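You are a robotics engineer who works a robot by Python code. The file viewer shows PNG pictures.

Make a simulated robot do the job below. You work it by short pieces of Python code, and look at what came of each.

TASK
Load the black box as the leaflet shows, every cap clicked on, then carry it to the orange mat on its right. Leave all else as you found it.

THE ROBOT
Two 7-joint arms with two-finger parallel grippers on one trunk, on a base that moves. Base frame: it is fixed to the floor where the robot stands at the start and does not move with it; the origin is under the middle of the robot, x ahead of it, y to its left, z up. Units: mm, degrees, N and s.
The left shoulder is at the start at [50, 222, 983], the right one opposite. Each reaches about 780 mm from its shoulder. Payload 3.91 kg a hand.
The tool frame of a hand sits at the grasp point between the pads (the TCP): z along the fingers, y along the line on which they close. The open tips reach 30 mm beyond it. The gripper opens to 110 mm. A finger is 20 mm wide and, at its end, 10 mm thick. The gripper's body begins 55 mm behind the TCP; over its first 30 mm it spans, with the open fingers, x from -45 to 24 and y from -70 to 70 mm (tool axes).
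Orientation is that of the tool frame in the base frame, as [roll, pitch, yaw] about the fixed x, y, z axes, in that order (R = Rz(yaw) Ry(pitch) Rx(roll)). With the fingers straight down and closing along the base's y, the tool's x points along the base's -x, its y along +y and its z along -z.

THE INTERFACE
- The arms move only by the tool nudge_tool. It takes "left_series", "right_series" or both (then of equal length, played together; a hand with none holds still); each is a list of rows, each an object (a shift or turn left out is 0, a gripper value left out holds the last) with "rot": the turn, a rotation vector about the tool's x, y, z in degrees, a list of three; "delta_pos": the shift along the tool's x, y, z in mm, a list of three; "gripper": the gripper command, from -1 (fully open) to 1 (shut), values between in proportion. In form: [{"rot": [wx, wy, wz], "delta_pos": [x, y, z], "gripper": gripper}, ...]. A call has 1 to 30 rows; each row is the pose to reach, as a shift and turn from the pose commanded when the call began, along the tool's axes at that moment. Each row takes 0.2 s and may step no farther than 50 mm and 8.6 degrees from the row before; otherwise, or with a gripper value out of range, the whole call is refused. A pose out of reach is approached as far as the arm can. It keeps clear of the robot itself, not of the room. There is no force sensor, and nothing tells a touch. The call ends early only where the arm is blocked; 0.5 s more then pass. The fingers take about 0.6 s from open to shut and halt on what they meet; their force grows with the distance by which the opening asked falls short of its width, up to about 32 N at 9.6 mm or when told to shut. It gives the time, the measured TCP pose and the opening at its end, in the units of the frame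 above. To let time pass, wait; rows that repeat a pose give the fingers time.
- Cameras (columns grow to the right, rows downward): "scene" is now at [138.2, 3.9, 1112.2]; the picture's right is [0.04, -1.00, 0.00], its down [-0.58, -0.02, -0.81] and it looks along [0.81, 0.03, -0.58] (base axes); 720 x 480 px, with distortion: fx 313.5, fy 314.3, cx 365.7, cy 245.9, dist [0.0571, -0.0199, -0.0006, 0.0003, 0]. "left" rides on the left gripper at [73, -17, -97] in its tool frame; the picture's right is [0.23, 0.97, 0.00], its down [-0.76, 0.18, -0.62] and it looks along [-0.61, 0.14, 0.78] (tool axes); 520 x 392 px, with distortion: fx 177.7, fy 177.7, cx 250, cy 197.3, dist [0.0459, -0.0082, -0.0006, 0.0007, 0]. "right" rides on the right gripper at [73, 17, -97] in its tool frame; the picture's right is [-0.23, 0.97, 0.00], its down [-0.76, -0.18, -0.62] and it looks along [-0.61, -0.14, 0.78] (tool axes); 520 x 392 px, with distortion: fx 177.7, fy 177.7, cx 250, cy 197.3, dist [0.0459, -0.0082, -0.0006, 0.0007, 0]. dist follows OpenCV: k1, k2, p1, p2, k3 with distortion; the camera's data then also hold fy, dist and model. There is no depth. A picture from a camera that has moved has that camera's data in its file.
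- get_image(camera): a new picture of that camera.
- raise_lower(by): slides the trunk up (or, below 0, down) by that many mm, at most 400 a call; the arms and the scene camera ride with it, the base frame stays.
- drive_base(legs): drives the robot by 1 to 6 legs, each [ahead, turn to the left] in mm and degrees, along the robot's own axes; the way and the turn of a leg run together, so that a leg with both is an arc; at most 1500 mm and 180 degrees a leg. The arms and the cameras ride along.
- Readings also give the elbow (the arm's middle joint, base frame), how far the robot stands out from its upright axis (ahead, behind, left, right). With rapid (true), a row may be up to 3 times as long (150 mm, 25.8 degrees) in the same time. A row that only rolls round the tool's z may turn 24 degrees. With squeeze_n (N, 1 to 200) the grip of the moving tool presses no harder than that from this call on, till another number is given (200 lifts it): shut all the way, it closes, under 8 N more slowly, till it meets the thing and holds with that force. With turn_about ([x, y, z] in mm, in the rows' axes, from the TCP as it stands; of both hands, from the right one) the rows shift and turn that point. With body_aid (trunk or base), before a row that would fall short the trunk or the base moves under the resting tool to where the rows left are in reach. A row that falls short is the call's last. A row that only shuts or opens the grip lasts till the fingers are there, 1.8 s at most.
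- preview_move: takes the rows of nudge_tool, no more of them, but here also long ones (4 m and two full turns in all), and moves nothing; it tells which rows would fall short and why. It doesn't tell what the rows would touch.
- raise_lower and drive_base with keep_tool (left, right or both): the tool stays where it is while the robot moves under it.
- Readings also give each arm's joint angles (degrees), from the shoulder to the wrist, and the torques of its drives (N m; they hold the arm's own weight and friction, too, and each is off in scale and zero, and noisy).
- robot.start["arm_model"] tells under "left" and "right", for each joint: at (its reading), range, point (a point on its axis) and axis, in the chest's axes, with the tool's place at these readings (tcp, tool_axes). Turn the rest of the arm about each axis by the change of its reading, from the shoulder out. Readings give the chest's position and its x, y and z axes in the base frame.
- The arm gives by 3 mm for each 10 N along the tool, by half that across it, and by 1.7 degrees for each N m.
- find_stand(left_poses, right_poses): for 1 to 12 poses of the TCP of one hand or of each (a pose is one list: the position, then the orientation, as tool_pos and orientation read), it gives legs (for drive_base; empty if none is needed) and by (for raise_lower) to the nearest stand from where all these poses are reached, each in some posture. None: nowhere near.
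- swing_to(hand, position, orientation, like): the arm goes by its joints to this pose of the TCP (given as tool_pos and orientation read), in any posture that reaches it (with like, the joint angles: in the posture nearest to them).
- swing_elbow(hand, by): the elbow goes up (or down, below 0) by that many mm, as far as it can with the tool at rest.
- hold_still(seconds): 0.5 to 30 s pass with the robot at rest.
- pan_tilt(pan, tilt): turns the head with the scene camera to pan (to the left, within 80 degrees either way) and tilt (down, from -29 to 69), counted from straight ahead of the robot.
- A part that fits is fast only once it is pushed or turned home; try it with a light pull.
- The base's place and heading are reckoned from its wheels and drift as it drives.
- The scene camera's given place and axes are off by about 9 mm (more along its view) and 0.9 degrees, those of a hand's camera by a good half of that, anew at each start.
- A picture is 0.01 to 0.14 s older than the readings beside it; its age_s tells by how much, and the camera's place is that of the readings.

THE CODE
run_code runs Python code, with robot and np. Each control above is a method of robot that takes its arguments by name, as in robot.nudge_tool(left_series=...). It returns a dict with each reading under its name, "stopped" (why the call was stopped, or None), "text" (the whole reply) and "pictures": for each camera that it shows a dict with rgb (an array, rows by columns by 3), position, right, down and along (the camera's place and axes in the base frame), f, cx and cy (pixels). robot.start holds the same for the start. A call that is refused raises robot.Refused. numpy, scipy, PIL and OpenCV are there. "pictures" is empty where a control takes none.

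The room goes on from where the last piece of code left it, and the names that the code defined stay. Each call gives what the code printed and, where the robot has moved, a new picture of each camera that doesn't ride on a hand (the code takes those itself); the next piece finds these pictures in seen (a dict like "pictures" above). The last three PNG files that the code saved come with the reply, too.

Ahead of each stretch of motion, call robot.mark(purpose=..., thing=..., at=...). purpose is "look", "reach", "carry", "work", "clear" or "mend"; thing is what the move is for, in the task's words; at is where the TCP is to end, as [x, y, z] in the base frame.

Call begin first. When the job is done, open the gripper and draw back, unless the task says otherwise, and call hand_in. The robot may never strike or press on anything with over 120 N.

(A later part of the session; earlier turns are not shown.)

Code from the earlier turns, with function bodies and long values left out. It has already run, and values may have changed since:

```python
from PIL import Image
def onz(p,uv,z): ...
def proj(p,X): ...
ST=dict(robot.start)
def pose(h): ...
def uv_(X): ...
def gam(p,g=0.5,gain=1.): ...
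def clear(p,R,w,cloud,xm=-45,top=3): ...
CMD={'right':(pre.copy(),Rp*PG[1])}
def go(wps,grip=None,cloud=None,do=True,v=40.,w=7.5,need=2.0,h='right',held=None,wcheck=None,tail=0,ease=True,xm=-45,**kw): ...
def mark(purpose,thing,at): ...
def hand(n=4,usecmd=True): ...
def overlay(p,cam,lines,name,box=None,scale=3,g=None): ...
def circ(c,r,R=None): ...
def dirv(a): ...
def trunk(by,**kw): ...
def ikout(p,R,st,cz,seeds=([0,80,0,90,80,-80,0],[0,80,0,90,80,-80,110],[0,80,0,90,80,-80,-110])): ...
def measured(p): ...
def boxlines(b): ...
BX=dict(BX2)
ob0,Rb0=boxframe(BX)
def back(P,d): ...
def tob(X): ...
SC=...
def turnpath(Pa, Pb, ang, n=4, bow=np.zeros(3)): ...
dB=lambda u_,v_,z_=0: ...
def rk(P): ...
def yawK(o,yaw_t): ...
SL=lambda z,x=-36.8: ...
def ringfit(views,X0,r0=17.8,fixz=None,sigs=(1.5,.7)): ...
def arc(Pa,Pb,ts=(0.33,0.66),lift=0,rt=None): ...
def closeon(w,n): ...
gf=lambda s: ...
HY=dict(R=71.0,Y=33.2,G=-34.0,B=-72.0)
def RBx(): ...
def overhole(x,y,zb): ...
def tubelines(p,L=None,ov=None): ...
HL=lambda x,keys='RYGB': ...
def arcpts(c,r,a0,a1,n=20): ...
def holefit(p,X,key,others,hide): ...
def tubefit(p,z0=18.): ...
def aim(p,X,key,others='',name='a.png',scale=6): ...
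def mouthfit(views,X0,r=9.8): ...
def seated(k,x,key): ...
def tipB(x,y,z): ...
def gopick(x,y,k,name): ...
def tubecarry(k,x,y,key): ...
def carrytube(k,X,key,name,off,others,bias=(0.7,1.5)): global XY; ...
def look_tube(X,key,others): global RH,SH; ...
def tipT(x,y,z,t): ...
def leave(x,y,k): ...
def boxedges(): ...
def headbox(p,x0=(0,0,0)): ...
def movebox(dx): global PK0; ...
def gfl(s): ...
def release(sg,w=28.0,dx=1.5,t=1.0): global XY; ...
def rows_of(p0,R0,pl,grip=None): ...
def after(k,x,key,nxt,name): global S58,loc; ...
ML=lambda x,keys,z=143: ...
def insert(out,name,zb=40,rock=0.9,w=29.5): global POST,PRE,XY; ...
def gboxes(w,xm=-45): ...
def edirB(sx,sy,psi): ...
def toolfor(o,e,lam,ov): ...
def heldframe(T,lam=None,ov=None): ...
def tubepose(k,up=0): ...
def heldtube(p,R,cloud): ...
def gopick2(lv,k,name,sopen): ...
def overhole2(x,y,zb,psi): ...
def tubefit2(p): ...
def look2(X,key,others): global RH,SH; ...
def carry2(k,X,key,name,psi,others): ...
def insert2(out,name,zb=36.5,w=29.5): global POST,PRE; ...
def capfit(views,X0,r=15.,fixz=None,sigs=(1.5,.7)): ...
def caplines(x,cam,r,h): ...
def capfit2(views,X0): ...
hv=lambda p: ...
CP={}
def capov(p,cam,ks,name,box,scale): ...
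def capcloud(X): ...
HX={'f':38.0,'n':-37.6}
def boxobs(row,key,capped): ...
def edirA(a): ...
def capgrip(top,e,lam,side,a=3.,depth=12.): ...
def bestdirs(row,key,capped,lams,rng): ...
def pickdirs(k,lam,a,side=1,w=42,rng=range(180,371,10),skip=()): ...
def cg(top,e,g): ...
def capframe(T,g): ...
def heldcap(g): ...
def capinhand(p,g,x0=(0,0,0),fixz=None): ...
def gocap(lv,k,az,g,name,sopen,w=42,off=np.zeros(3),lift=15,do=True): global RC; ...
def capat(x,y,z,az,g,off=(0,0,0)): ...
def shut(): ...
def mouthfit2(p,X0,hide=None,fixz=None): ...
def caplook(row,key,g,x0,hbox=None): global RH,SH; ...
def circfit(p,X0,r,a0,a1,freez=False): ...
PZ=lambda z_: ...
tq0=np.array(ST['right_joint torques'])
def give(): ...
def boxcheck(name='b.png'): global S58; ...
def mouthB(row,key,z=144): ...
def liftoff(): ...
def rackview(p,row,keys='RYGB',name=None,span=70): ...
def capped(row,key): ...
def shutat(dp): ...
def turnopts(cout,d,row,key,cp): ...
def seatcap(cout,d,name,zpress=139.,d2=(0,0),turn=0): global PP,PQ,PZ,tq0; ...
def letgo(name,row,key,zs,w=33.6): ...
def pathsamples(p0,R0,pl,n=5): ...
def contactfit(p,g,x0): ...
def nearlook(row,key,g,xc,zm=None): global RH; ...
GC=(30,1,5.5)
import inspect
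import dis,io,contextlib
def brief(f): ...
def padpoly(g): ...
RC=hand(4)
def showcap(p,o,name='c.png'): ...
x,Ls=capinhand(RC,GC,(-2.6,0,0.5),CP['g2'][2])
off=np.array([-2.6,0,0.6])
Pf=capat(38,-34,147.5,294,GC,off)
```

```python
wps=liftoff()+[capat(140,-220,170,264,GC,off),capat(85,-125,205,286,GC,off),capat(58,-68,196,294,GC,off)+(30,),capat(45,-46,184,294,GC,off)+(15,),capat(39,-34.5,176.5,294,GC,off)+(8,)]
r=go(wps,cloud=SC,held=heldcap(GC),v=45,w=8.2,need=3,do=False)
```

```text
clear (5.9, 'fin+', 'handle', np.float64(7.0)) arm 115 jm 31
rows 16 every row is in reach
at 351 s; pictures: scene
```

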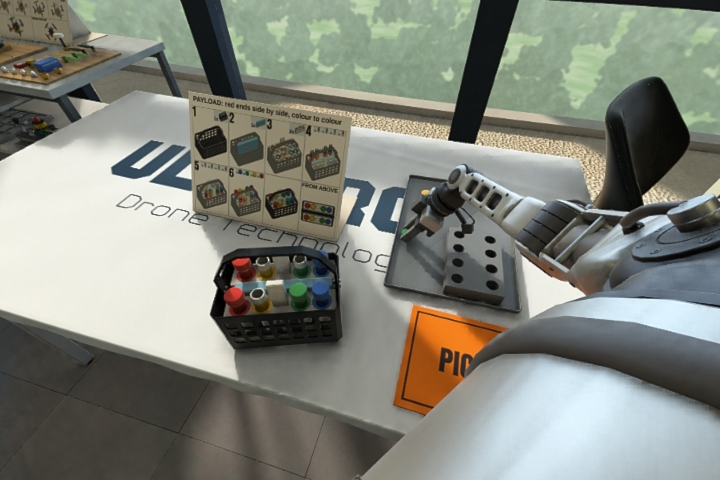

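```python
mark('carry','green cap',wps[-1][0])
r=go(wps,cloud=SC,held=heldcap(GC),v=45,w=8.2,need=3)
cout=caplook('f','G',GC,off)
print(cout)
```

```text
clear (5.9, 'fin+', 'handle', np.float64(7.0)) arm 115 jm 31
err [0.1 0.5 0.6] 0.5 w 28.3 q [ 35.4  40.4 -32.5  91.2  75.5 -84.8 -54.3] cz 1240.4
cap in hand [-1.2 -0.1  1.3] cap [ 40.  -35.8 177.6] mouth [ 34.1 -32.5 144. ] shift [-5.8  3.3] err [0.6 0.1 0.3]
(array([-5.8,  3.3]), array([747.2, 313.7, 928.5]), array([741.4, 317. , 894.9]), array([-1.2, -0.1,  1.3]))
at 354 s; pictures: scene, a.png, b.png
```

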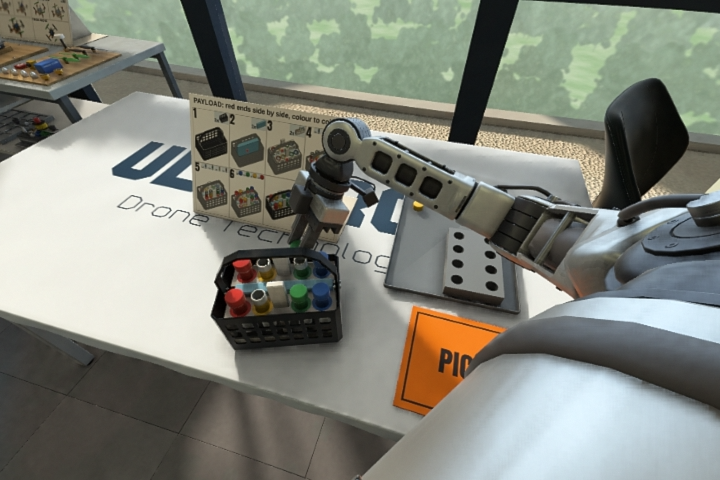

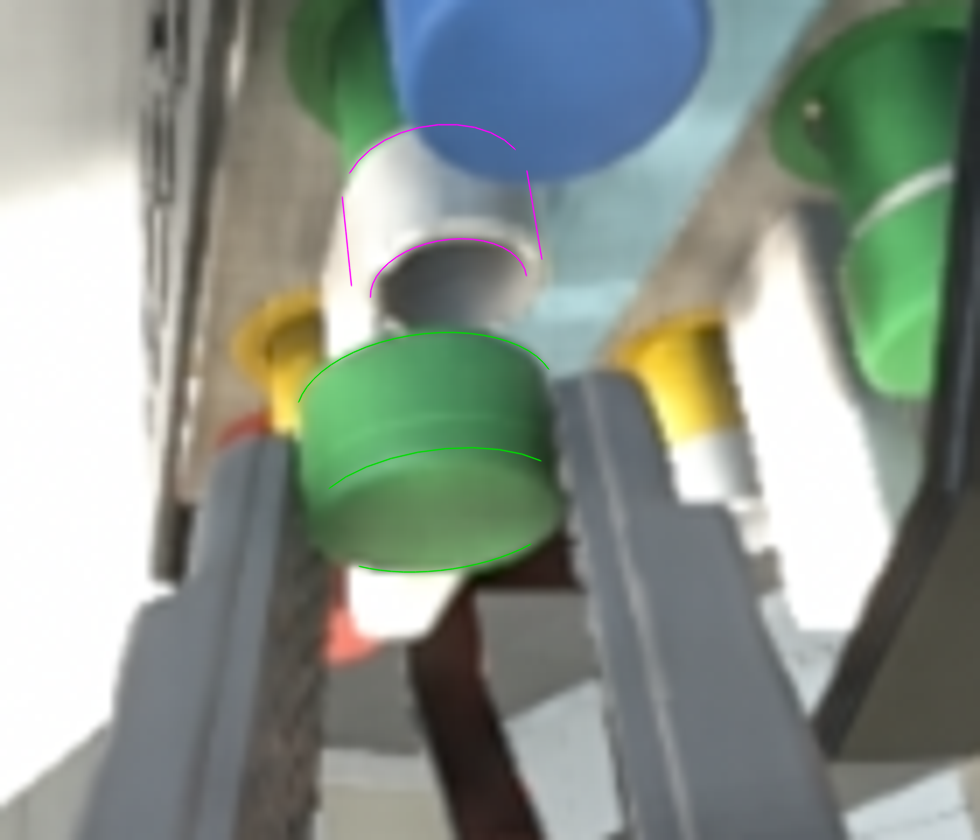

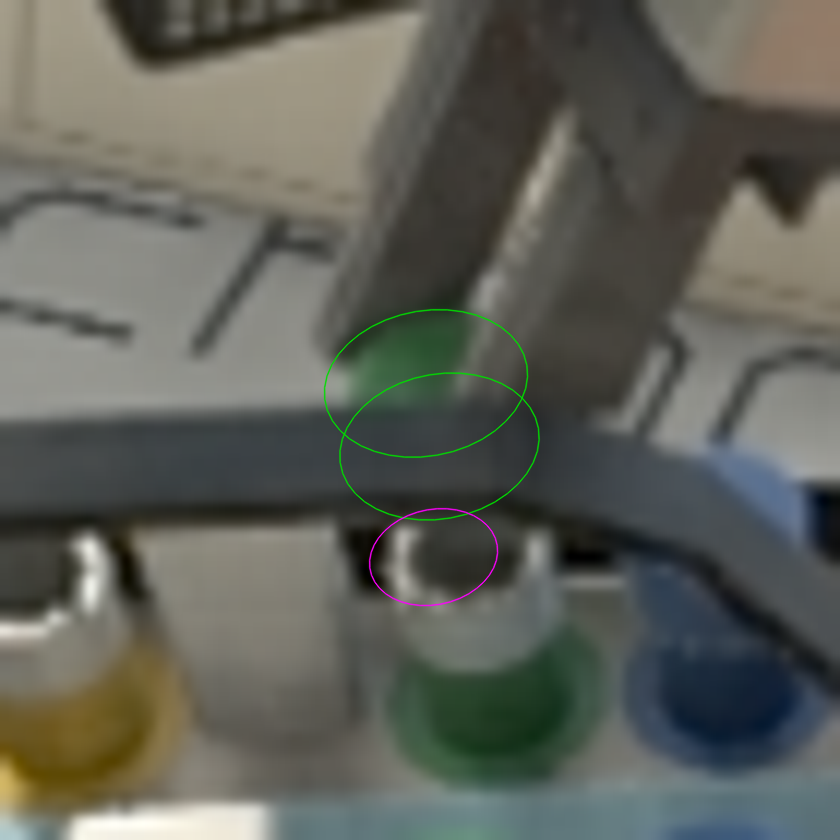

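```python
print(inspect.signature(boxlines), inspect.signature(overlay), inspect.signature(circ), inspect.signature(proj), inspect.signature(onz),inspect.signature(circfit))
try:
    Lb=boxlines()
except Exception as e:
    print(e)
Ls=[(SC['handle'][::3],(255,0,0))]
def dots(p,cam,sets,name,box,scale,g=(0.8,)):
    from PIL import Image,ImageDraw
    img=gam(p,*g)
    im=Image.fromarray(np.asarray(img).astype(np.uint8)).crop(box).resize(((box[2]-box[0])*scale,(box[3]-box[1])*scale),Image.BICUBIC)
    d=ImageDraw.Draw(im)
    for X,c in sets:
        for q in proj(cam,X):
            x,y=(q[0]+.5-box[0])*scale,(q[1]+.5-box[1])*scale
            d.ellipse([x-1,y-1,x+1,y+1],fill=c)
    im.save(name)
print(len(SC['handle']), np.array([tob(x) for x in SC['handle']]).min(0),np.array([tob(x) for x in SC['handle']]).max(0))
print(type(Lb),len(Lb))
overlay(RH,RH['cam'],Lb+[circ(mouthB('f','B',147.5),14.3),circ(mouthB('n','G',147.5),14.3),circ(mouthB('n','B',147.5),14.3)],'a.png',box=(130,20,470,300),scale=3,g=(0.7,))
```

```text
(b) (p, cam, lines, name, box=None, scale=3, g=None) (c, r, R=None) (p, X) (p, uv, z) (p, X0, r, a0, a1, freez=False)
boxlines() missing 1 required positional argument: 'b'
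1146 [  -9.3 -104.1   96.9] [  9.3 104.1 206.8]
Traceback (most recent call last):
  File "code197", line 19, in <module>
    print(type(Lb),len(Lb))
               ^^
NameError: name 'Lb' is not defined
at 354 s; pictures: none, as the robot has not moved
```

```python
print(BX)
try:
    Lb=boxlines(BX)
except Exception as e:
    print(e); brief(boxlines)
print(type(Lb),len(Lb))
overlay(RH,RH['cam'],list(Lb)+[circ(mouthB('f','B',147.5),14.3),circ(mouthB('n','G',147.5),14.3),circ(mouthB('n','B',147.5),14.3)],'a.png',box=(130,20,470,300),scale=3,g=(0.7,))
```

```text
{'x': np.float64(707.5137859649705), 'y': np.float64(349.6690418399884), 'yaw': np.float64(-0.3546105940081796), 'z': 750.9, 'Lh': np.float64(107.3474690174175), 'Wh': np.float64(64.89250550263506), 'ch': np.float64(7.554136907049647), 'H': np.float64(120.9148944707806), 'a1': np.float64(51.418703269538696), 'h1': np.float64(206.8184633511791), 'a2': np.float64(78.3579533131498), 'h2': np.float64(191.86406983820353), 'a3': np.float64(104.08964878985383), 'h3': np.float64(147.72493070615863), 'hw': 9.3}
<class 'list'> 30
at 354 s; pictures: a.png
```

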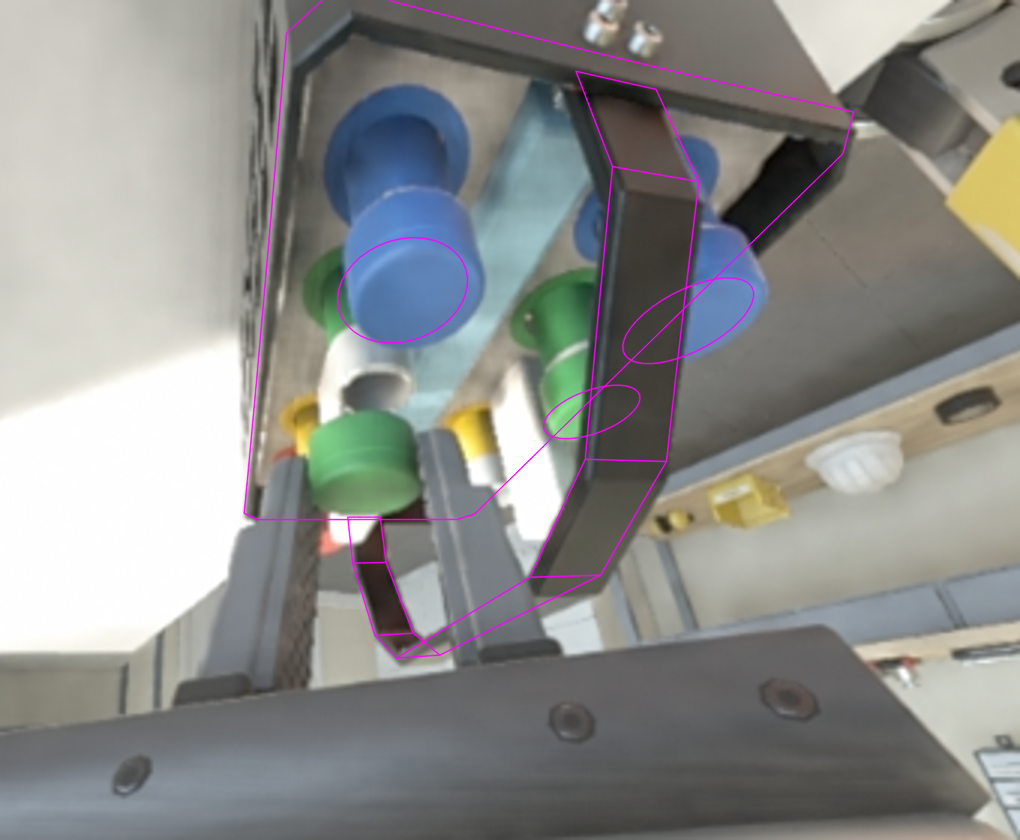

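```python
d=np.array([-4.6,2.4])
turnopts(cout,d,'f','G','RB')
dis.dis(seatcap)
```

```text
POP_TOP
                LOAD_GLOBAL             33 (print + NULL)
                LOAD_CONST              31 ('BLOCKED')
                CALL                     1
                POP_TOP
                RETURN_CONST            23 (False)

  11   L10:     LOAD_GLOBAL             25 (go + NULL)
                BUILD_LIST               0
                LOAD_GLOBAL              9 (PZ + NULL)
                LOAD_CONST              32 (149)
                CALL                     1
                LIST_EXTEND              1
                LOAD_CONST              20 (4)
                LIST_APPEND              1
                CALL_INTRINSIC_1         6 (INTRINSIC_LIST_TO_TUPLE)
                BUILD_LIST               0
                LOAD_GLOBAL              9 (PZ + NULL)
                LOAD_FAST                3 (zpress)
                CALL                     1
                LIST_EXTEND              1
                LOAD_CONST              20 (4)
                LIST_APPEND              1
                CALL_INTRINSIC_1         6 (INTRINSIC_LIST_TO_TUPLE)
                BUILD_LIST               2
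                CALL                     1
                POP_TOP
                LOAD_GLOBAL             27 (give + NULL)
                CALL                     0
                STORE_FAST              10 (e)
                LOAD_GLOBAL             33 (print + NULL)
                LOAD_CONST              33 ('cap top at')
                LOAD_GLOBAL             35 (round + NULL)
                LOAD_FAST_LOAD_FAST     58 (zpress, e)
                LOAD_CONST               3 (2)
                BINARY_SUBSCR
                BINARY_OP                0 (+)
                LOAD_CONST               1 (1)
                CALL                     2
                CALL                     2
                POP_TOP
                LOAD_GLOBAL             29 (hand + NULL)
                LOAD_CONST              18 (3)
                CALL                     1
                STORE_GLOBAL            18 (PP)

  12            LOAD_GLOBAL             25 (go + NULL)
                BUILD_LIST               0
                LOAD_GLOBAL              9 (PZ + NULL)
                LOAD_FAST_LOAD_FAST     58 (zpress, e)
                LOAD_CONST               3 (2)
                BINARY_SUBSCR
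                BINARY_OP                0 (+)
                LOAD_CONST              34 (6.5)
                BINARY_OP                0 (+)
                CALL                     1
                LIST_EXTEND              1
                LOAD_CONST              28 (6)
                LIST_APPEND              1
                CALL_INTRINSIC_1         6 (INTRINSIC_LIST_TO_TUPLE)
                BUILD_LIST               1
                CALL                     1
                POP_TOP
                LOAD_GLOBAL             29 (hand + NULL)
                LOAD_CONST              18 (3)
                CALL                     1
                STORE_GLOBAL            19 (PQ)

  13            LOAD_GLOBAL             10 (np)
                LOAD_ATTR               41 (hstack + NULL|self)
                LOAD_GLOBAL             36 (PP)
                LOAD_GLOBAL             38 (PQ)
                BUILD_TUPLE              2
                GET_ITER
                LOAD_FAST_AND_CLEAR     11 (p)
                SWAP                     2
       L11:     BUILD_LIST               0
                SWAP                     2
                GET_ITER
       L12:     FOR_ITER                98 (to L13)
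                STORE_FAST              11 (p)
                LOAD_GLOBAL             10 (np)
                LOAD_ATTR               13 (array + NULL|self)
                LOAD_GLOBAL             42 (Image)
                LOAD_ATTR               45 (fromarray + NULL|self)
                LOAD_GLOBAL             47 (gam + NULL)
                LOAD_FAST               11 (p)
                LOAD_CONST              35 (0.8)
                CALL                     2
                CALL                     1
                LOAD_ATTR               49 (crop + NULL|self)
                LOAD_CONST              36 ((205, 110, 315, 230))
                CALL                     1
                LOAD_ATTR               51 (resize + NULL|self)
                LOAD_CONST              37 ((550, 600))
                LOAD_GLOBAL             42 (Image)
                LOAD_ATTR               52 (BICUBIC)
                CALL                     2
                CALL                     1
                LIST_APPEND              2
                JUMP_BACKWARD          100 (to L12)
       L13:     END_FOR
                POP_TOP
       L14:     SWAP                     2
                STORE_FAST              11 (p)
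                CALL                     1
                STORE_FAST              12 (im)
                LOAD_GLOBAL             42 (Image)
                LOAD_ATTR               45 (fromarray + NULL|self)
                LOAD_FAST               12 (im)
                CALL                     1
                LOAD_ATTR               55 (save + NULL|self)
                LOAD_CONST              26 ('a.png')
                CALL                     1
                POP_TOP
                LOAD_FAST_LOAD_FAST     58 (zpress, e)
                LOAD_CONST               3 (2)
                BINARY_SUBSCR
                BINARY_OP                0 (+)
                RETURN_VALUE

  --   L15:     SWAP                     2
                POP_TOP

   5            SWAP                     3
                STORE_FAST               7 (v)
                STORE_FAST               6 (k)
                RERAISE                  0

  --   L16:     SWAP                     2
                POP_TOP

  13            SWAP                     2
                STORE_FAST              11 (p)
                RERAISE                  0
ExceptionTable:
  L1 to L3 -> L15 [3]
  L4 to L6 -> L15 [3]
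  L11 to L14 -> L16 [4]

Disassembly of <code object <lambda> at 0x7f5aaed81d10, file "<string>", line 4>:
  --           COPY_FREE_VARS           5

   4           RESUME                   0
               LOAD_DEREF               2 (C)
               LOAD_DEREF               4 (dR)
               LOAD_ATTR                1 (apply + NULL|self)
               LOAD_DEREF               5 (p0)
               LOAD_DEREF               2 (C)
               BINARY_OP               10 (-)
               CALL                     1
               BINARY_OP                0 (+)
               LOAD_GLOBAL              2 (Rb0)
               LOAD_ATTR                1 (apply + NULL|self)
               LOAD_FAST                1 (dd)
               LOAD_CONST               1 (0)
               BINARY_SUBSCR
               LOAD_FAST                1 (dd)
               LOAD_CONST               2 (1)
               BINARY_SUBSCR
               LOAD_FAST                0 (z_)
               LOAD_DEREF               6 (zc)
               BINARY_OP               10 (-)
               BUILD_LIST               3
               CALL                     1
               BINARY_OP                0 (+)
               LOAD_DEREF               4 (dR)
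               LOAD_DEREF               3 (R0)
               BINARY_OP                5 (*)
               BUILD_TUPLE              2
               RETURN_VALUE

Disassembly of <code object <lambda> at 0x7f5aae562670, file "<string>", line 4>:
  --           COPY_FREE_VARS           3

   4           RESUME                   0
               LOAD_DEREF               1 (P1)
               PUSH_NULL
               LOAD_FAST                0 (z_)
               LOAD_GLOBAL              0 (np)
               LOAD_ATTR                3 (add + NULL|self)
               LOAD_DEREF               2 (d)
               LOAD_DEREF               3 (d2)
               CALL                     2
               CALL                     2
               RETURN_VALUE
at 354 s; pictures: none, as the robot has not moved
```

```python
turnopts(cout,d,'f','G','RB')
```

```text
-12 [(0.1, 'fin+', 'handle'), (1.2, 'fin+', 'handle'), (-2.2, 'car+', 'handle')] (-0.7, 'fin+', 'handle')
-8 [(1.2, 'fin+', 'handle'), (2.6, 'fin+', 'handle'), (-1.0, 'car+', 'handle')] (0.6, 'fin+', 'handle')
-4 [(2.4, 'fin+', 'handle'), (2.9, 'tip-', 'post'), (0.2, 'car+', 'handle')] (2.3, 'fin+', 'handle')
0 [(1.9, 'tip-', 'post'), (1.8, 'tip-', 'post'), (1.9, 'car+', 'handle')] (4.1, 'fin+', 'handle')
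4 [(0.8, 'tip-', 'post'), (0.7, 'tip-', 'post'), (0.8, 'tip-', 'post')] (5.8, 'fin+', 'handle')
8 [(-0.2, 'tip-', 'post'), (-0.3, 'tip-', 'post'), (-0.3, 'tip-', 'post')] (7.6, 'fin+', 'handle')
12 [(-1.3, 'tip-', 'post'), (-0.9, 'tip-', 'post'), (-1.2, 'tip-', 'post')] (9.5, 'fin+', 'handle')
at 354 s; pictures: none, as the robot has not moved
```

```python
P_h=CMD['right']; zc=tob(cout[1])[2]; print(zc)
def PH(z,d): return (P_h[0]+Rb0.apply([d[0],d[1],z-zc]),P_h[1])
mark('work','green cap',PH(147.5,(-5,2.4))[0])
go([PH(171,(-3.6,1.6))+(7,),PH(164.5,(-5.0,2.2))+(7,)])
o=nearlook('f','G',GC,cout[3])
print(o)
```

```text
177.62753697659662
err [0.2 0.3 0.7] 0.5 w 28.3 q [ 34.1  40.  -33.   91.2  74.6 -83.2 -54.6] cz 1240.4
cap [-0.6  0.1] tube [-4.   2.2] gap 6.2 shift [0.5 4. ] err [0.2 0.1 0.7]
(array([0.5, 4. ]), array([742.4, 315.4, 915.3]), None, array([-0.6,  0.1,  1.3]))
at 356 s; pictures: scene, a.png
```

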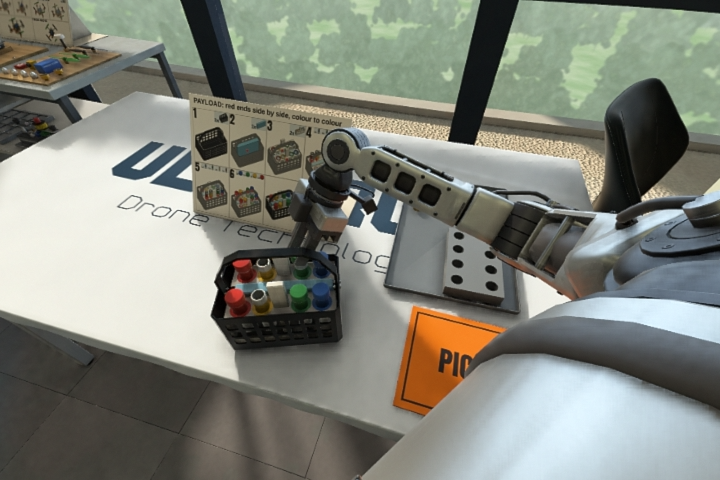

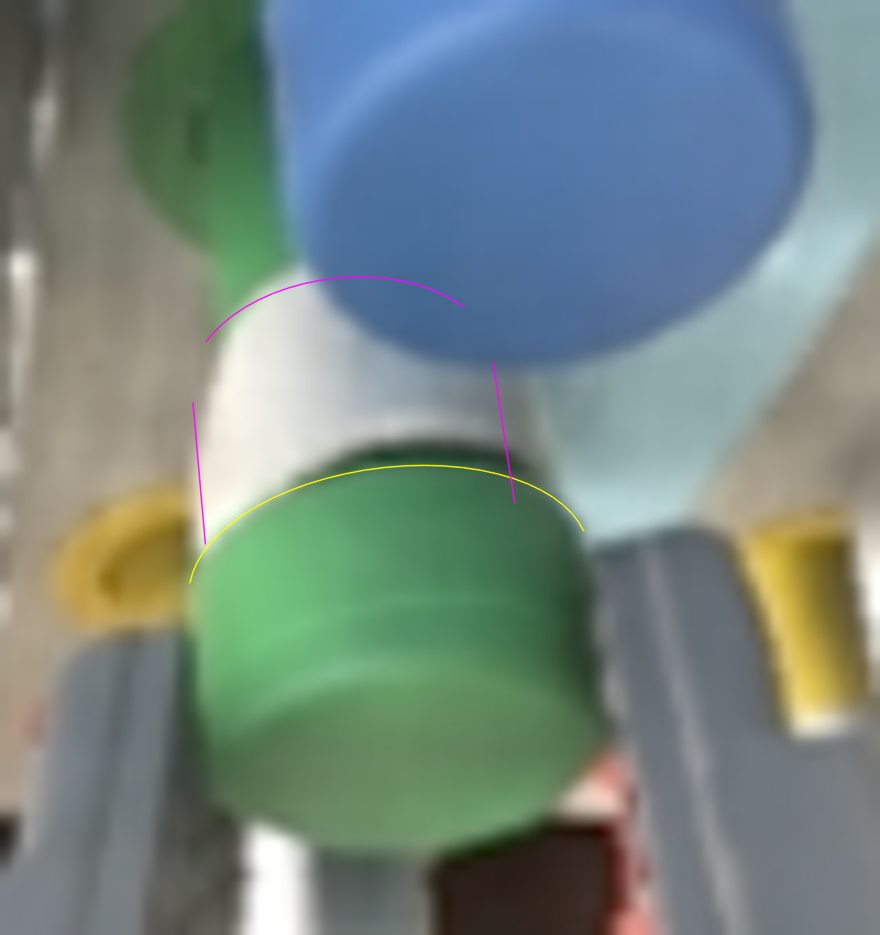

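```python
M=cout[2]
cam=RH['cam']
def sil(cam,c,r,z0,z1):
    v=(np.array(cam['position'])-c); v[2]=0; dist=np.linalg.norm(v); a=np.arctan2(v[1],v[0]); b=np.arccos(r/dist)
    return [np.array([c+[r*np.cos(a+s*b),r*np.sin(a+s*b),z] for z in np.linspace(z0,z1,12)]) for s in (1,-1)]
x2,Lc=capinhand(RH,GC,cout[3]); print(x2)
Cc=capframe(RH['T'],GC); print(Cc[0] if isinstance(Cc,tuple) else Cc)
overlay(RH,cam,[circ(M,9.8),circ(M,12)]+sil(cam,M,12,-20,0)+[(l,(0,220,0)) if False else l for l in Lc],'a.png',box=(215,115,295,200),scale=11,g=(1.3,))
```

```text
[-0.7  0.4  1.6]
[742.5 314.8 914. ]
at 356 s; pictures: a.png
```

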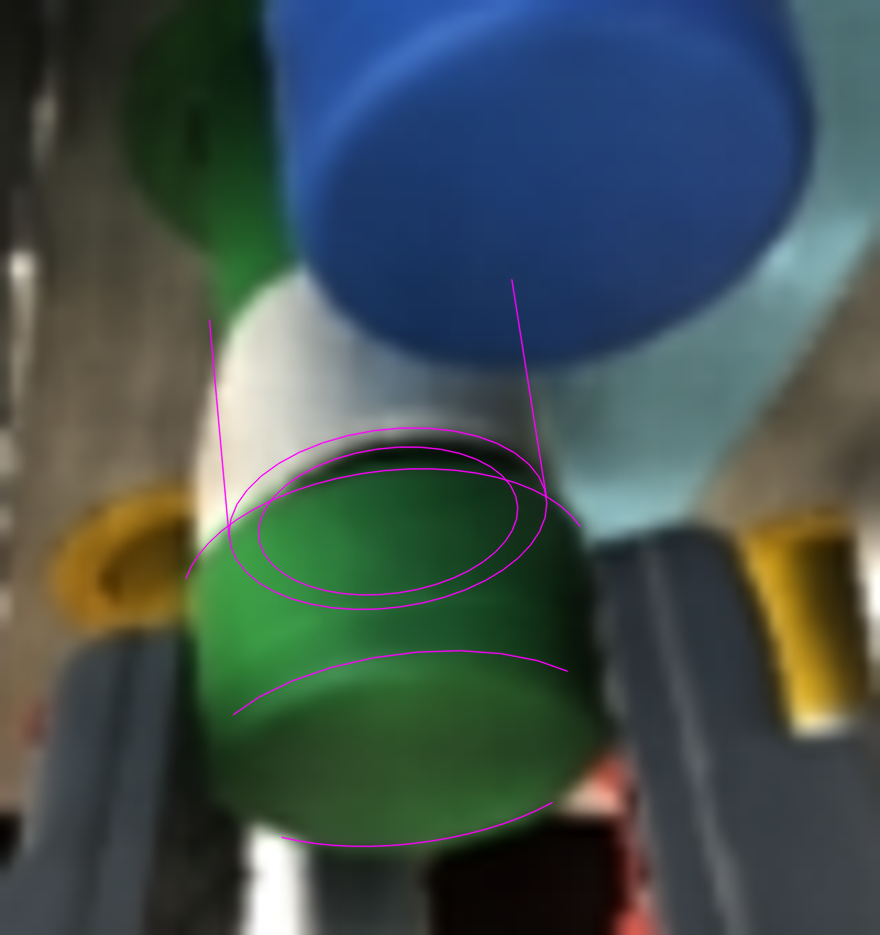

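```python
def seat_a(zc,d,d2,name,dR=None):
    global PZ,tq0
    p0,R0=CMD['right']
    P1=lambda z,dd:(p0+Rb0.apply([dd[0],dd[1],z-zc]),R0)
    d=np.array(d,float); d2=np.array(d2,float)
    PZ=lambda z:P1(z,d+d2)
    tq0=np.array(ST['right_joint torques'])
    mark('work',name,PZ(147.5)[0])
    go([P1(min(zc-1.5,162.5),d)+(3,),P1(157,d)+(3,),P1(153,d+0.5*d2)+(4,)])
    e=give()
    return e
def seat_b(zpress=139.5,box=(205,110,315,230)):
    global PP,PQ
    go([PZ(149)+(4,),PZ(zpress)+(4,)])
    e=give(); zs=zpress+e[2]; print('cap top at',round(zs,1)); PP=hand(3)
    go([PZ(zs+6.5)+(6,)]); PQ=hand(3)
    im=np.hstack([np.array(Image.fromarray(gam(p,0.8)).crop(box).resize((550,600),Image.BICUBIC)) for p in (PP,PQ)])
    Image.fromarray(im).save('a.png')
    return zs
zc=tob(o[1])[2]; print(zc)
e=seat_a(zc,(-1.2,0.6),(1.8,0),'green cap')
print(e)
if e[2]<2.6:
    zs=seat_b()
else:
    p=hand(3); overlay(p,p['cam'],[],'a.png',box=(190,110,330,230),scale=6,g=(0.8,))
```

```text
164.39322042766855
err [ 0.6 -0.2  0.9] 0.3 w 28.3 q [ 33.5  39.4 -33.7  90.   73.7 -82.2 -55.3] cz 1240.4
   give [0.4 0.2 0.3] F [ 0.7 -1.2  0.3] w 28.3
[0.4 0.2 0.3]
err [-1.4 -0.9  9.8] 0.6 w 28.6 q [ 33.   39.2 -33.5  88.9  74.1 -81.3 -56.7] cz 1240.6
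   give [-0.6 -0.5  9. ] F [ 0.6  0.2 12.4] w 28.6
cap top at 148.5
err [-1.2 -0.3 -0.8] 0.2 w 28.5 q [ 33.5  39.6 -33.5  90.3  73.8 -82.4 -55.2] cz 1240.2
at 360 s; pictures: scene, a.png
```

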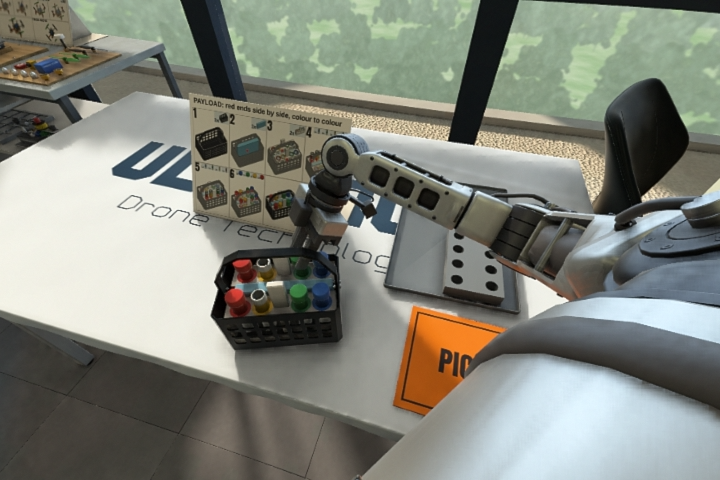

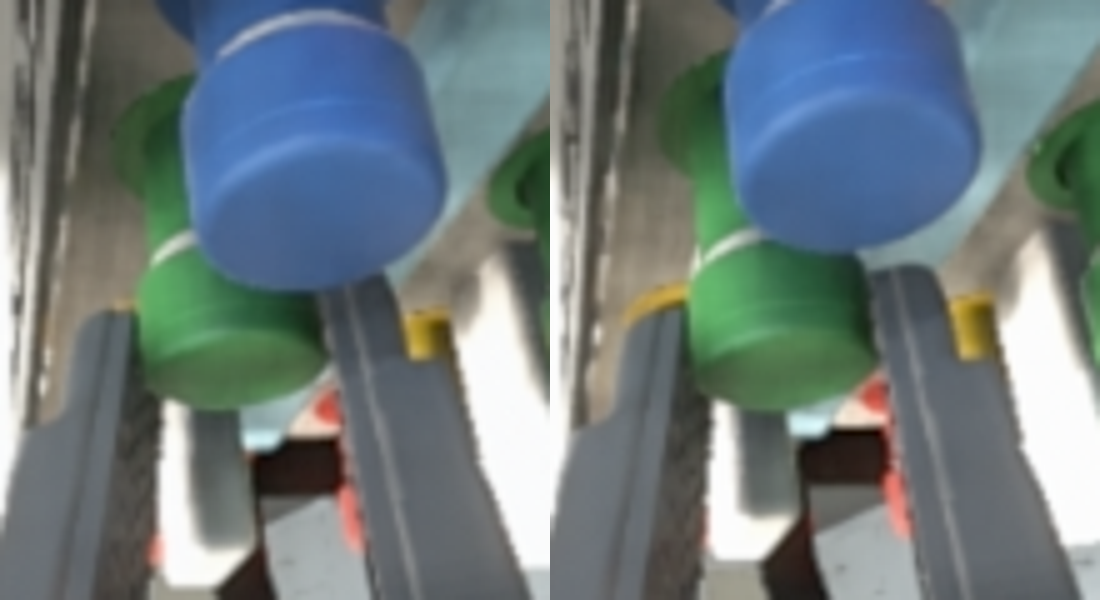

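```python
print(ST['robot x, y, heading'],ST['chest position'])
import itertools
SC2=dict(SC)
seeds=([0,80,0,90,80,-80,0],[0,80,0,90,80,-80,110],[0,80,0,90,80,-80,-110],[40,40,-40,60,60,-40,-140],[40,40,-40,60,60,-40,140],[40,40,-40,60,-100,40,0])
for row,X,azs,lams,a in (('f',36,(60,66),(24,28),2.5),('n',-37,(110,116),(28,34,40),4)):
  for az in azs:
    for lam in lams:
      for side in (1,-1):
        g=(lam,side,a)
        P=capat(X,33.2,147.5,az,g); Ph=capat(X,33.2,176.5,az,g)
        c=min(clear(P[0],P[1],33.6,SC2)[0],clear(Ph[0],Ph[1],28.5,SC2)[0])
        res=[]
        for cz in (1237,1160,1080):
            o_=ikout(P[0],P[1],None,cz,seeds)
            res.append(None if not o_ else (o_[0],o_[1]))
        print(row,az,lam,side,c,res)
```

```text
[238.1, 219.6, 32.3] [240.4, 220.9, 1240.2]
f 60 24 1 (2.9, 'tip+', 'k1') [([77, 2, -97, 30, -89, 99, 2], 16), ([89, 6, -107, 42, -75, 102, 7], 13), ([100, 7, -114, 44, -64, 106, 7], 9)]
f 60 24 -1 (2.9, 'tip-', 'k1') [([76, 2, -93, 30, 86, -100, 2], 15), ([88, 7, -104, 42, 102, -103, 7], 12), ([99, 7, -110, 44, 113, -107, 8], 8)]
f 60 28 1 (3.4, 'tip+', 't_Y1') [None, ([87, 1, -107, 31, -76, 107, 2], 8), ([98, 2, -115, 35, -64, 111, 3], 4)]
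f 60 28 -1 (3.4, 'tip-', 't_Y1') [None, ([86, 1, -103, 30, 100, -108, 2], 7), ([97, 2, -111, 35, 113, -112, 3], 3)]
f 66 24 1 (1.3, 'car-', 'handle') [([78, 2, -99, 33, -90, 98, -2], 17), ([89, 6, -108, 44, -76, 101, 3], 14), ([101, 6, -114, 46, -65, 105, 2], 10)]
f 66 24 -1 (1.3, 'car+', 'handle') [([76, 2, -94, 33, 86, -100, -2], 15), ([88, 6, -105, 43, 101, -103, 3], 12), ([99, 7, -111, 46, 112, -107, 3], 8)]
f 66 28 1 (2.4, 'fin-', 'handle') [([71, -13, -20, 8, 7, -106, 162], 6), ([88, 1, -109, 33, -77, 106, -2], 9), ([99, 2, -116, 37, -65, 110, -2], 5)]
f 66 28 -1 (2.4, 'fin+', 'handle') [([71, -13, -24, 8, 11, -106, -18], 6), ([87, 1, -105, 33, 100, -107, -2], 8), ([98, 2, -112, 37, 112, -111, -1], 4)]
n 110 28 1 (1.5, 'car+', 'handle') [([84, 5, -112, 69, -93, 94, -11], 21), ([97, 6, -115, 76, -82, 96, -11], 19), ([110, 5, -117, 78, -71, 98, -14], 17)]
n 110 28 -1 (1.5, 'car-', 'handle') [([82, 5, -109, 69, 84, -96, -11], 19), ([96, 6, -113, 76, 97, -97, -11], 18), ([108, 6, -116, 78, 108, -100, -13], 15)]
n 110 34 1 (3.1, 'fin+', 'handle') [([84, 0, -115, 63, -92, 98, -13], 17), ([97, 1, -118, 70, -80, 100, -12], 15), ([109, 0, -121, 73, -70, 102, -15], 13)]
n 110 34 -1 (3.1, 'fin-', 'handle') [([82, 0, -113, 63, 86, -100, -13], 15), ([96, 1, -117, 70, 98, -101, -12], 14), ([108, 1, -119, 73, 109, -103, -15], 12)]
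n 110 40 1 (3.4, 'tip-', 't_Y2') [([82, -6, -117, 56, -92, 102, -15], 13), ([96, -4, -121, 64, -80, 104, -14], 11), ([110, -5, -126, 68, 114, -104, 163], 9)]
n 110 40 -1 (3.4, 'tip+', 't_Y2') [([81, -5, -115, 56, 86, -103, -15], 12), ([95, -4, -120, 64, 99, -104, -14], 11), ([110, -5, -126, 68, -66, 104, 163], 9)]
n 116 28 1 (3.3, 'fin+', 'handle') [([84, 5, -112, 72, -96, 94, -14], 21), ([97, 6, -115, 78, -84, 95, -14], 20), ([110, 6, -117, 80, -73, 97, -17], 18)]
n 116 28 -1 (3.3, 'fin-', 'handle') [([82, 6, -109, 72, 82, -96, -15], 19), ([96, 7, -113, 78, 94, -96, -14], 19), ([109, 6, -115, 80, 105, -99, -17], 16)]
n 116 34 1 (3.6, 'tip-', 't_Y2') [([84, 0, -115, 67, -95, 97, -15], 18), ([97, 1, -118, 74, -83, 99, -15], 16), ([110, 1, -120, 76, -72, 101, -18], 14)]
n 116 34 -1 (3.6, 'tip+', 't_Y2') [([83, 1, -113, 67, 83, -99, -15], 16), ([97, 2, -117, 74, 96, -100, -15], 15), ([109, 2, -119, 76, 107, -102, -18], 13)]
n 116 40 1 (3.6, 'tip-', 't_Y2') [([83, -5, -118, 60, -94, 101, -17], 14), ([97, -4, -121, 69, -82, 102, -16], 13), ([111, -5, -125, 72, 111, -102, 160], 12)]
n 116 40 -1 (3.6, 'tip+', 't_Y2') [([82, -4, -116, 60, 84, -102, -17], 13), ([96, -3, -120, 69, 97, -103, -16], 12), ([111, -5, -125, 72, -70, 103, 160], 12)]
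at 360 s; pictures: none, as the robot has not moved
```

```python
sd=([40,40,-40,40,60,-60,-140],[20,60,0,30,80,-60,-150],[60,20,-60,30,100,-60,-120])
for k,lam,a in (('y1',24,2.5),('y1',27,2.5),('y2',30,4),('y2',34,4)):
  for e_ in (185,197,210,225):
    P=cg(CP[k],dirv(e_),(lam,-1,a))
    c=clear(P[0],P[1],42,{kk:v for kk,v in SC.items() if kk!='cap_'+k})[0]
    res=[]
    for cz in (1200,1160,1120,1080,1040):
        o_=ikout(P[0],P[1],None,cz,sd)
        res.append(None if not o_ else (o_[0][3],o_[0][5],o_[0][6],o_[1]))
    print(k,lam,e_,c,res)
```

```text
y1 24 185 (9.5, 'tip-', 'trim') [None, None, (29, -59, -145, 27), (37, -59, -139, 33), (42, -64, -138, 34)]
y1 24 197 (7.9, 'tip-', 'trim') [None, (12, -47, -169, 3), (32, -51, -156, 16), (40, -56, -153, 19), (44, -61, -151, 21)]
y1 24 210 (7.6, 'tip-', 'trim') [None, None, None, (38, -54, -171, 1), (43, -59, -169, 3)]
y1 24 225 (6.9, 'tip+', 'cap_y2') [None, None, None, None, None]
y1 27 185 (9.5, 'tip-', 'trim') [None, (23, -51, -145, 21), (36, -52, -135, 34), (44, -57, -133, 39), (48, -63, -133, 39)]
y1 27 197 (8.0, 'tip-', 'trim') [None, (27, -43, -156, 16), (39, -48, -150, 22), (46, -53, -148, 24), (50, -58, -147, 25)]
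y1 27 210 (7.8, 'tip-', 'trim') [None, None, (37, -46, -171, 1), (44, -50, -167, 5), (49, -55, -165, 7)]
y1 27 225 (7.3, 'tip+', 'cap_y2') [None, None, None, None, None]
y2 30 185 (21.1, 'tip-', 'cap_y1') [None, None, None, None, (8, -56, -160, 6)]
y2 30 197 (16.9, 'tip-', 'cap_y1') [None, None, None, None, (18, -52, -169, 3)]
y2 30 210 (11.3, 'tip-', 'cap_y1') [None, None, None, None, None]
y2 30 225 (6.3, 'tip-', 'cap_y1') [None, None, None, None, None]
y2 34 185 (19.5, 'fin-', 'cap_y1') [None, None, None, (19, -50, -150, 17), (30, -52, -142, 28)]
y2 34 197 (15.5, 'tip-', 'cap_y1') [None, None, None, (24, -43, -163, 9), (33, -48, -158, 14)]
y2 34 210 (10.2, 'tip-', 'cap_y1') [None, None, None, None, None]
y2 34 225 (5.8, 'tip-', 'cap_y1') [None, None, None, None, None]
at 360 s; pictures: none, as the robot has not moved
```

```python
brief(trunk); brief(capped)
lv=letgo('green cap','f','G',zs)
print(ST['right_width'], tob(CMD['right'][0]))
P0=CMD['right']
GY=(26,-1,3.0); EY=187
Pg=cg(CP['y1'],dirv(EY),GY)
DZ=110
Ppre=(back(Pg,20)[0]+np.array([0,0,25+DZ]),Pg[1])
print(tob(Ppre[0]))
lvb=[lv[0],lv[1],(back(P0,70)[0]+Rb0.apply([6,0,10]),P0[1],25)]
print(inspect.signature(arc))
wps=lvb+arc(lvb[-1],Ppre,lift=25)+[Ppre]
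for w_ in wps: print(tob(w_[0]),w_[2:])
keep=SC.pop('c_fG')
r=go(wps,grip=lambda s:None if s<3.5 else 44,cloud=SC,v=45,w=8.2,need=1.5,do=False)
SC['c_fG']=keep
```

```text
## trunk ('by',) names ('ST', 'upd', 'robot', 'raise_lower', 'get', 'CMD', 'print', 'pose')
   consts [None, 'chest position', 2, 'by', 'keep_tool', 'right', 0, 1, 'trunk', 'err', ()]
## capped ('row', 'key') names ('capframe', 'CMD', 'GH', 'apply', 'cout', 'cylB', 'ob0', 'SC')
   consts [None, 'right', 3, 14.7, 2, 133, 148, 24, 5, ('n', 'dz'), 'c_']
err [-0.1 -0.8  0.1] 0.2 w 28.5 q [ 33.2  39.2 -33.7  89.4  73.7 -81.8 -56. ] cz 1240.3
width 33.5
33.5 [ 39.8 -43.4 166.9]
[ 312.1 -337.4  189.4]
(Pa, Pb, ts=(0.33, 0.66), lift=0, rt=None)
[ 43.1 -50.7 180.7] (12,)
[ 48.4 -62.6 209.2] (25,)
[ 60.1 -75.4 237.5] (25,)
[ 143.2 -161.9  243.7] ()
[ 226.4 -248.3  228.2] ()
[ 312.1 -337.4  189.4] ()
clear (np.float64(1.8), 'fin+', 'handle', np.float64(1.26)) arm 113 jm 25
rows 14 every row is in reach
at 361 s; pictures: scene
```

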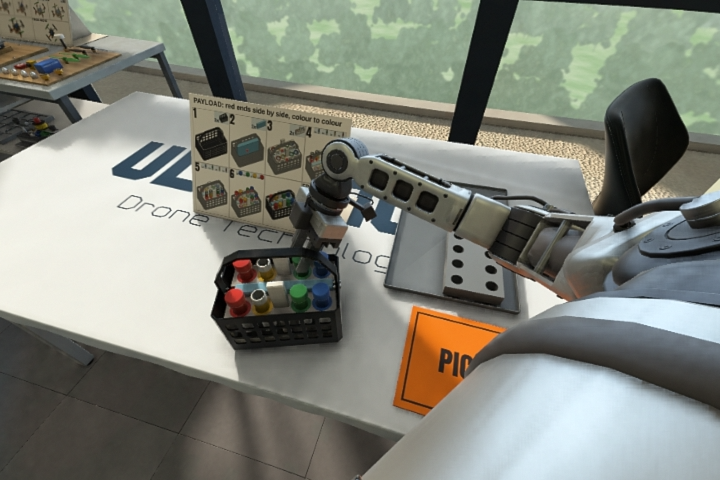

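```python
lvb=[lv[0],(lv[1][0]+Rb0.apply([5,0,0]),P0[1],18),(back(P0,70)[0]+Rb0.apply([12,0,10]),P0[1],28)]
wps=lvb+arc(lvb[-1],Ppre,lift=25)+[Ppre]
keep=SC.pop('c_fG')
mark('reach','yellow cap',Pg[0])
try:
    r=go(wps,grip=lambda s:None if s<3.5 else 44,cloud=SC,v=45,w=8.2,need=2,squeeze_n=200)
finally:
    SC['c_fG']=keep
if r:
    trunk(-DZ)
    RC=hand(4)
    print(ST['chest position'],uv_(CMD['right'][0]),uv_(pose('right')[0]))
    overlay(RC,RC['cam'],[circ(CP['y1'],14.3),circ(CP['y2'],14.3),circ(CP['y1']-[0,0,16],14.3)],'c.png',box=(130,50,400,300),scale=4,g=(0.9,))
```

```text
clear (2.7, 'tip-', 't_G1', np.float64(0.18)) arm 113 jm 25
err [-1.8 -0.3 -1.9] 0.3 w 44.3 q [  53.7   52.7  -45.4   47.8   48.3  -65.5 -139.2] cz 1240.2
trunk -110.40000000000009 err [-1.2  0.7 -1.2]
[238.9, 221.0, 1129.8] [926.8 420.  830.3] [925.4 420.2 829.1]
at 366 s; pictures: scene, c.png
```

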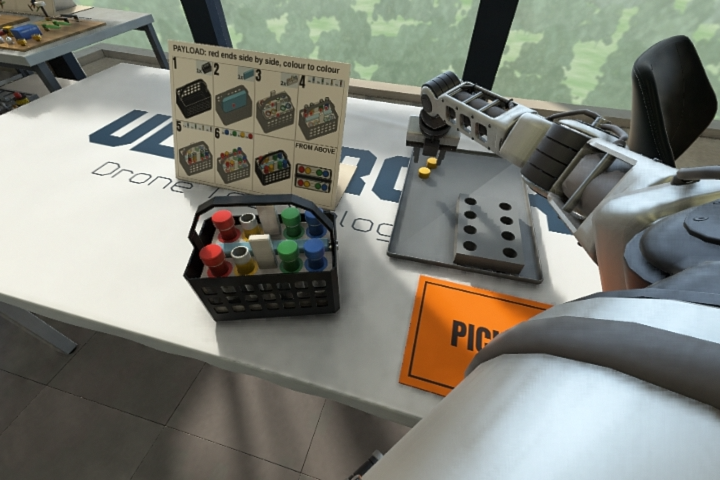

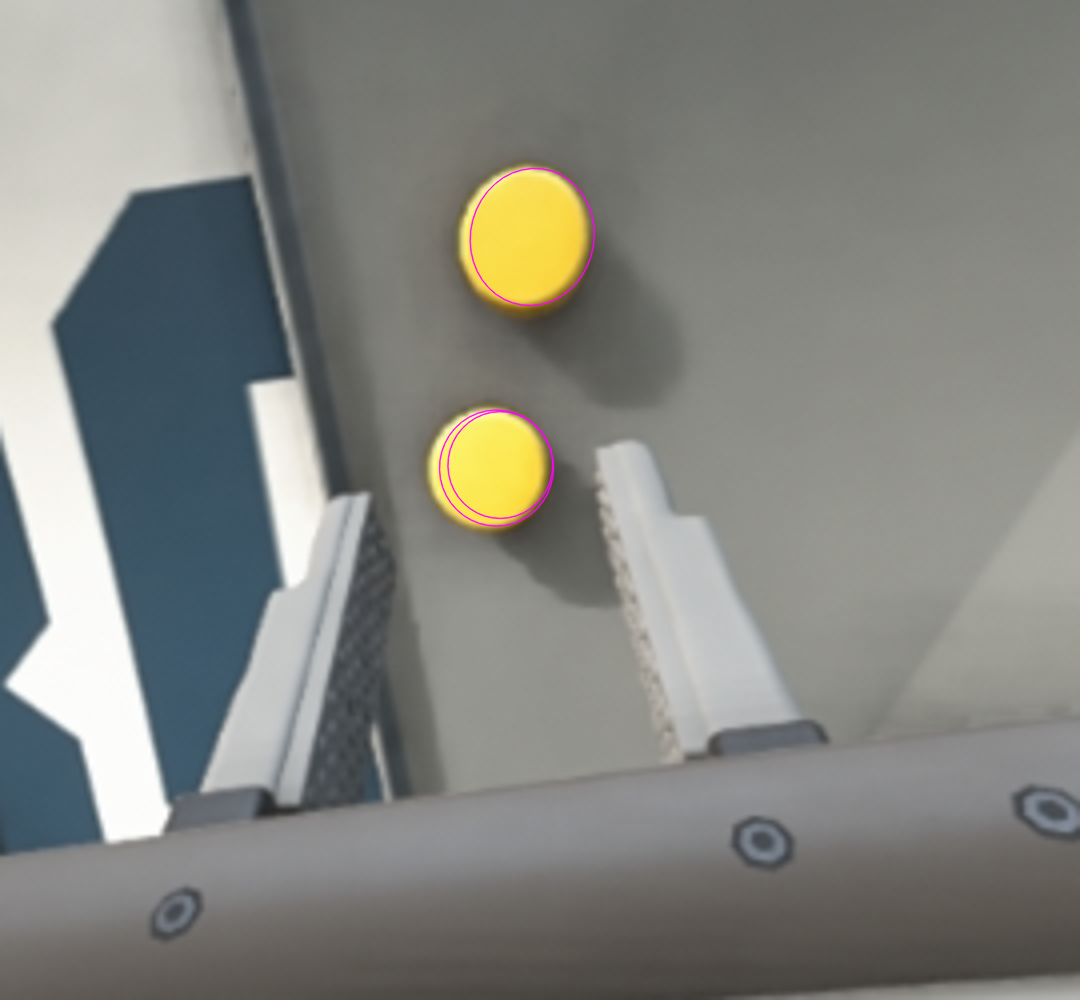

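```python
from scipy.ndimage import map_coordinates, gaussian_filter
from scipy.optimize import least_squares
def ringfit(p,X0,r,chan,sign,angs=None,span=3.5,it=3,fixr=None,sm=0.6):
    # edge of a level circle at height X0[2]; chan: function rgb->scalar; sign: +1 if the value rises outward
    I=gaussian_filter(chan(np.asarray(p['rgb'],float)),sm); cam=p['cam']
    X=np.array(X0,float); angs=np.arange(0,360,8) if angs is None else np.array(angs)
    for k in range(it):
        pts=[];wt=[]
        rs=np.arange(r-span,r+span+.01,0.1)
        for a in np.radians(angs):
            dv=np.array([np.cos(a),np.sin(a),0]); q=proj(cam,X+rs[:,None]*dv)
            v=map_coordinates(I,[q[:,1],q[:,0]],order=3); g=sign*np.gradient(v); j=np.argmax(g)
            if 2<j<len(rs)-3: pts.append((X+rs[j]*dv)[:2]); wt.append(g[j])
        pts=np.array(pts); wt=np.array(wt); wt=np.minimum(wt/np.median(wt),1)
        f=lambda x:wt*(np.hypot(*(pts-x[:2]).T)-(fixr or x[2]))
        s=least_squares(f,[X[0],X[1],r],loss='soft_l1',f_scale=0.3)
        X[:2]=s.x[:2]; r=fixr or s.x[2]; span=max(span*0.7,1.8)
    return X,round(r,2),round(float(np.std(f(s.x))),2),np.c_[pts,np.full(len(pts),X[2])]
yel=lambda a:a[...,0]+a[...,1]*0.5
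for k in ('y1','y2'):
    X,r,sd_,pts=ringfit(RC,CP[k]+dB(0,1.5,0),14.3,yel,-1)
    print(k,uv_(X),uv_(X)-uv_(CP[k]),r,sd_)
print([ (uv_(m[0])-uv_(CMD['right'][0])).round(1) for m in measured(RC)])
```

```text
y1 [946.  424.6 767. ] [0.1 2.2 0. ] 14.62 0.14
y2 [997.8 412.8 767. ] [0.3 2.  0. ] 14.5 0.2
[array([-1.6, -0.2, -0.3]), array([-1.4,  0.1, -1.2]), array([-2.2, -0.4, -0.5])]
at 366 s; pictures: none, as the robot has not moved
```

```python
CP['y1']=CP['y1']+dB(0.1,2.2,0); CP['y2']=CP['y2']+dB(0.3,2.0,0)
GY=(26,-1,2.5)
Pg=cg(CP['y1'],dirv(EY),GY)
mark('reach','yellow cap',Pg[0])
r=go([(back(Pg,8)[0]+np.array([0,0,12]),Pg[1],25),Pg+(9,)],cloud={k:v for k,v in SC.items() if k!='cap_y1'},need=2)
RC=hand(4)
X,r_,sd_,pts=ringfit(RC,CP['y1'],14.5,yel,-1)
Cf=capframe(RC['T'],GY)
print(X-Cf[0], Cf[1].inv().apply(X-Cf[0]), r_,sd_)
overlay(RC,RC['cam'],[circ(X,r_),circ(Cf[0],14.3)],'c.png',box=(170,90,350,270),scale=5,g=(0.9,))
print([ (uv_(m[0])-uv_(CMD['right'][0])).round(1) for m in measured(RC)])
```

```text
clear (6.0, 'tip-', 'trim', np.float64(2.0)) arm 113 jm 28
err [-2.6 -1.6 -1.5] 0.1 w 44.3 q [  54.9   46.6  -47.    34.8   48.5  -57.8 -143.5] cz 1129.8
[1.9 0.3 0.7] [-1.7 -0.9  0.7] 14.73 0.2
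[array([-1.2, -2.5, -1.2]), array([-1.7, -2.5, -1.5]), array([-3. , -1.5, -1.3])]
at 367 s; pictures: scene, c.png
```

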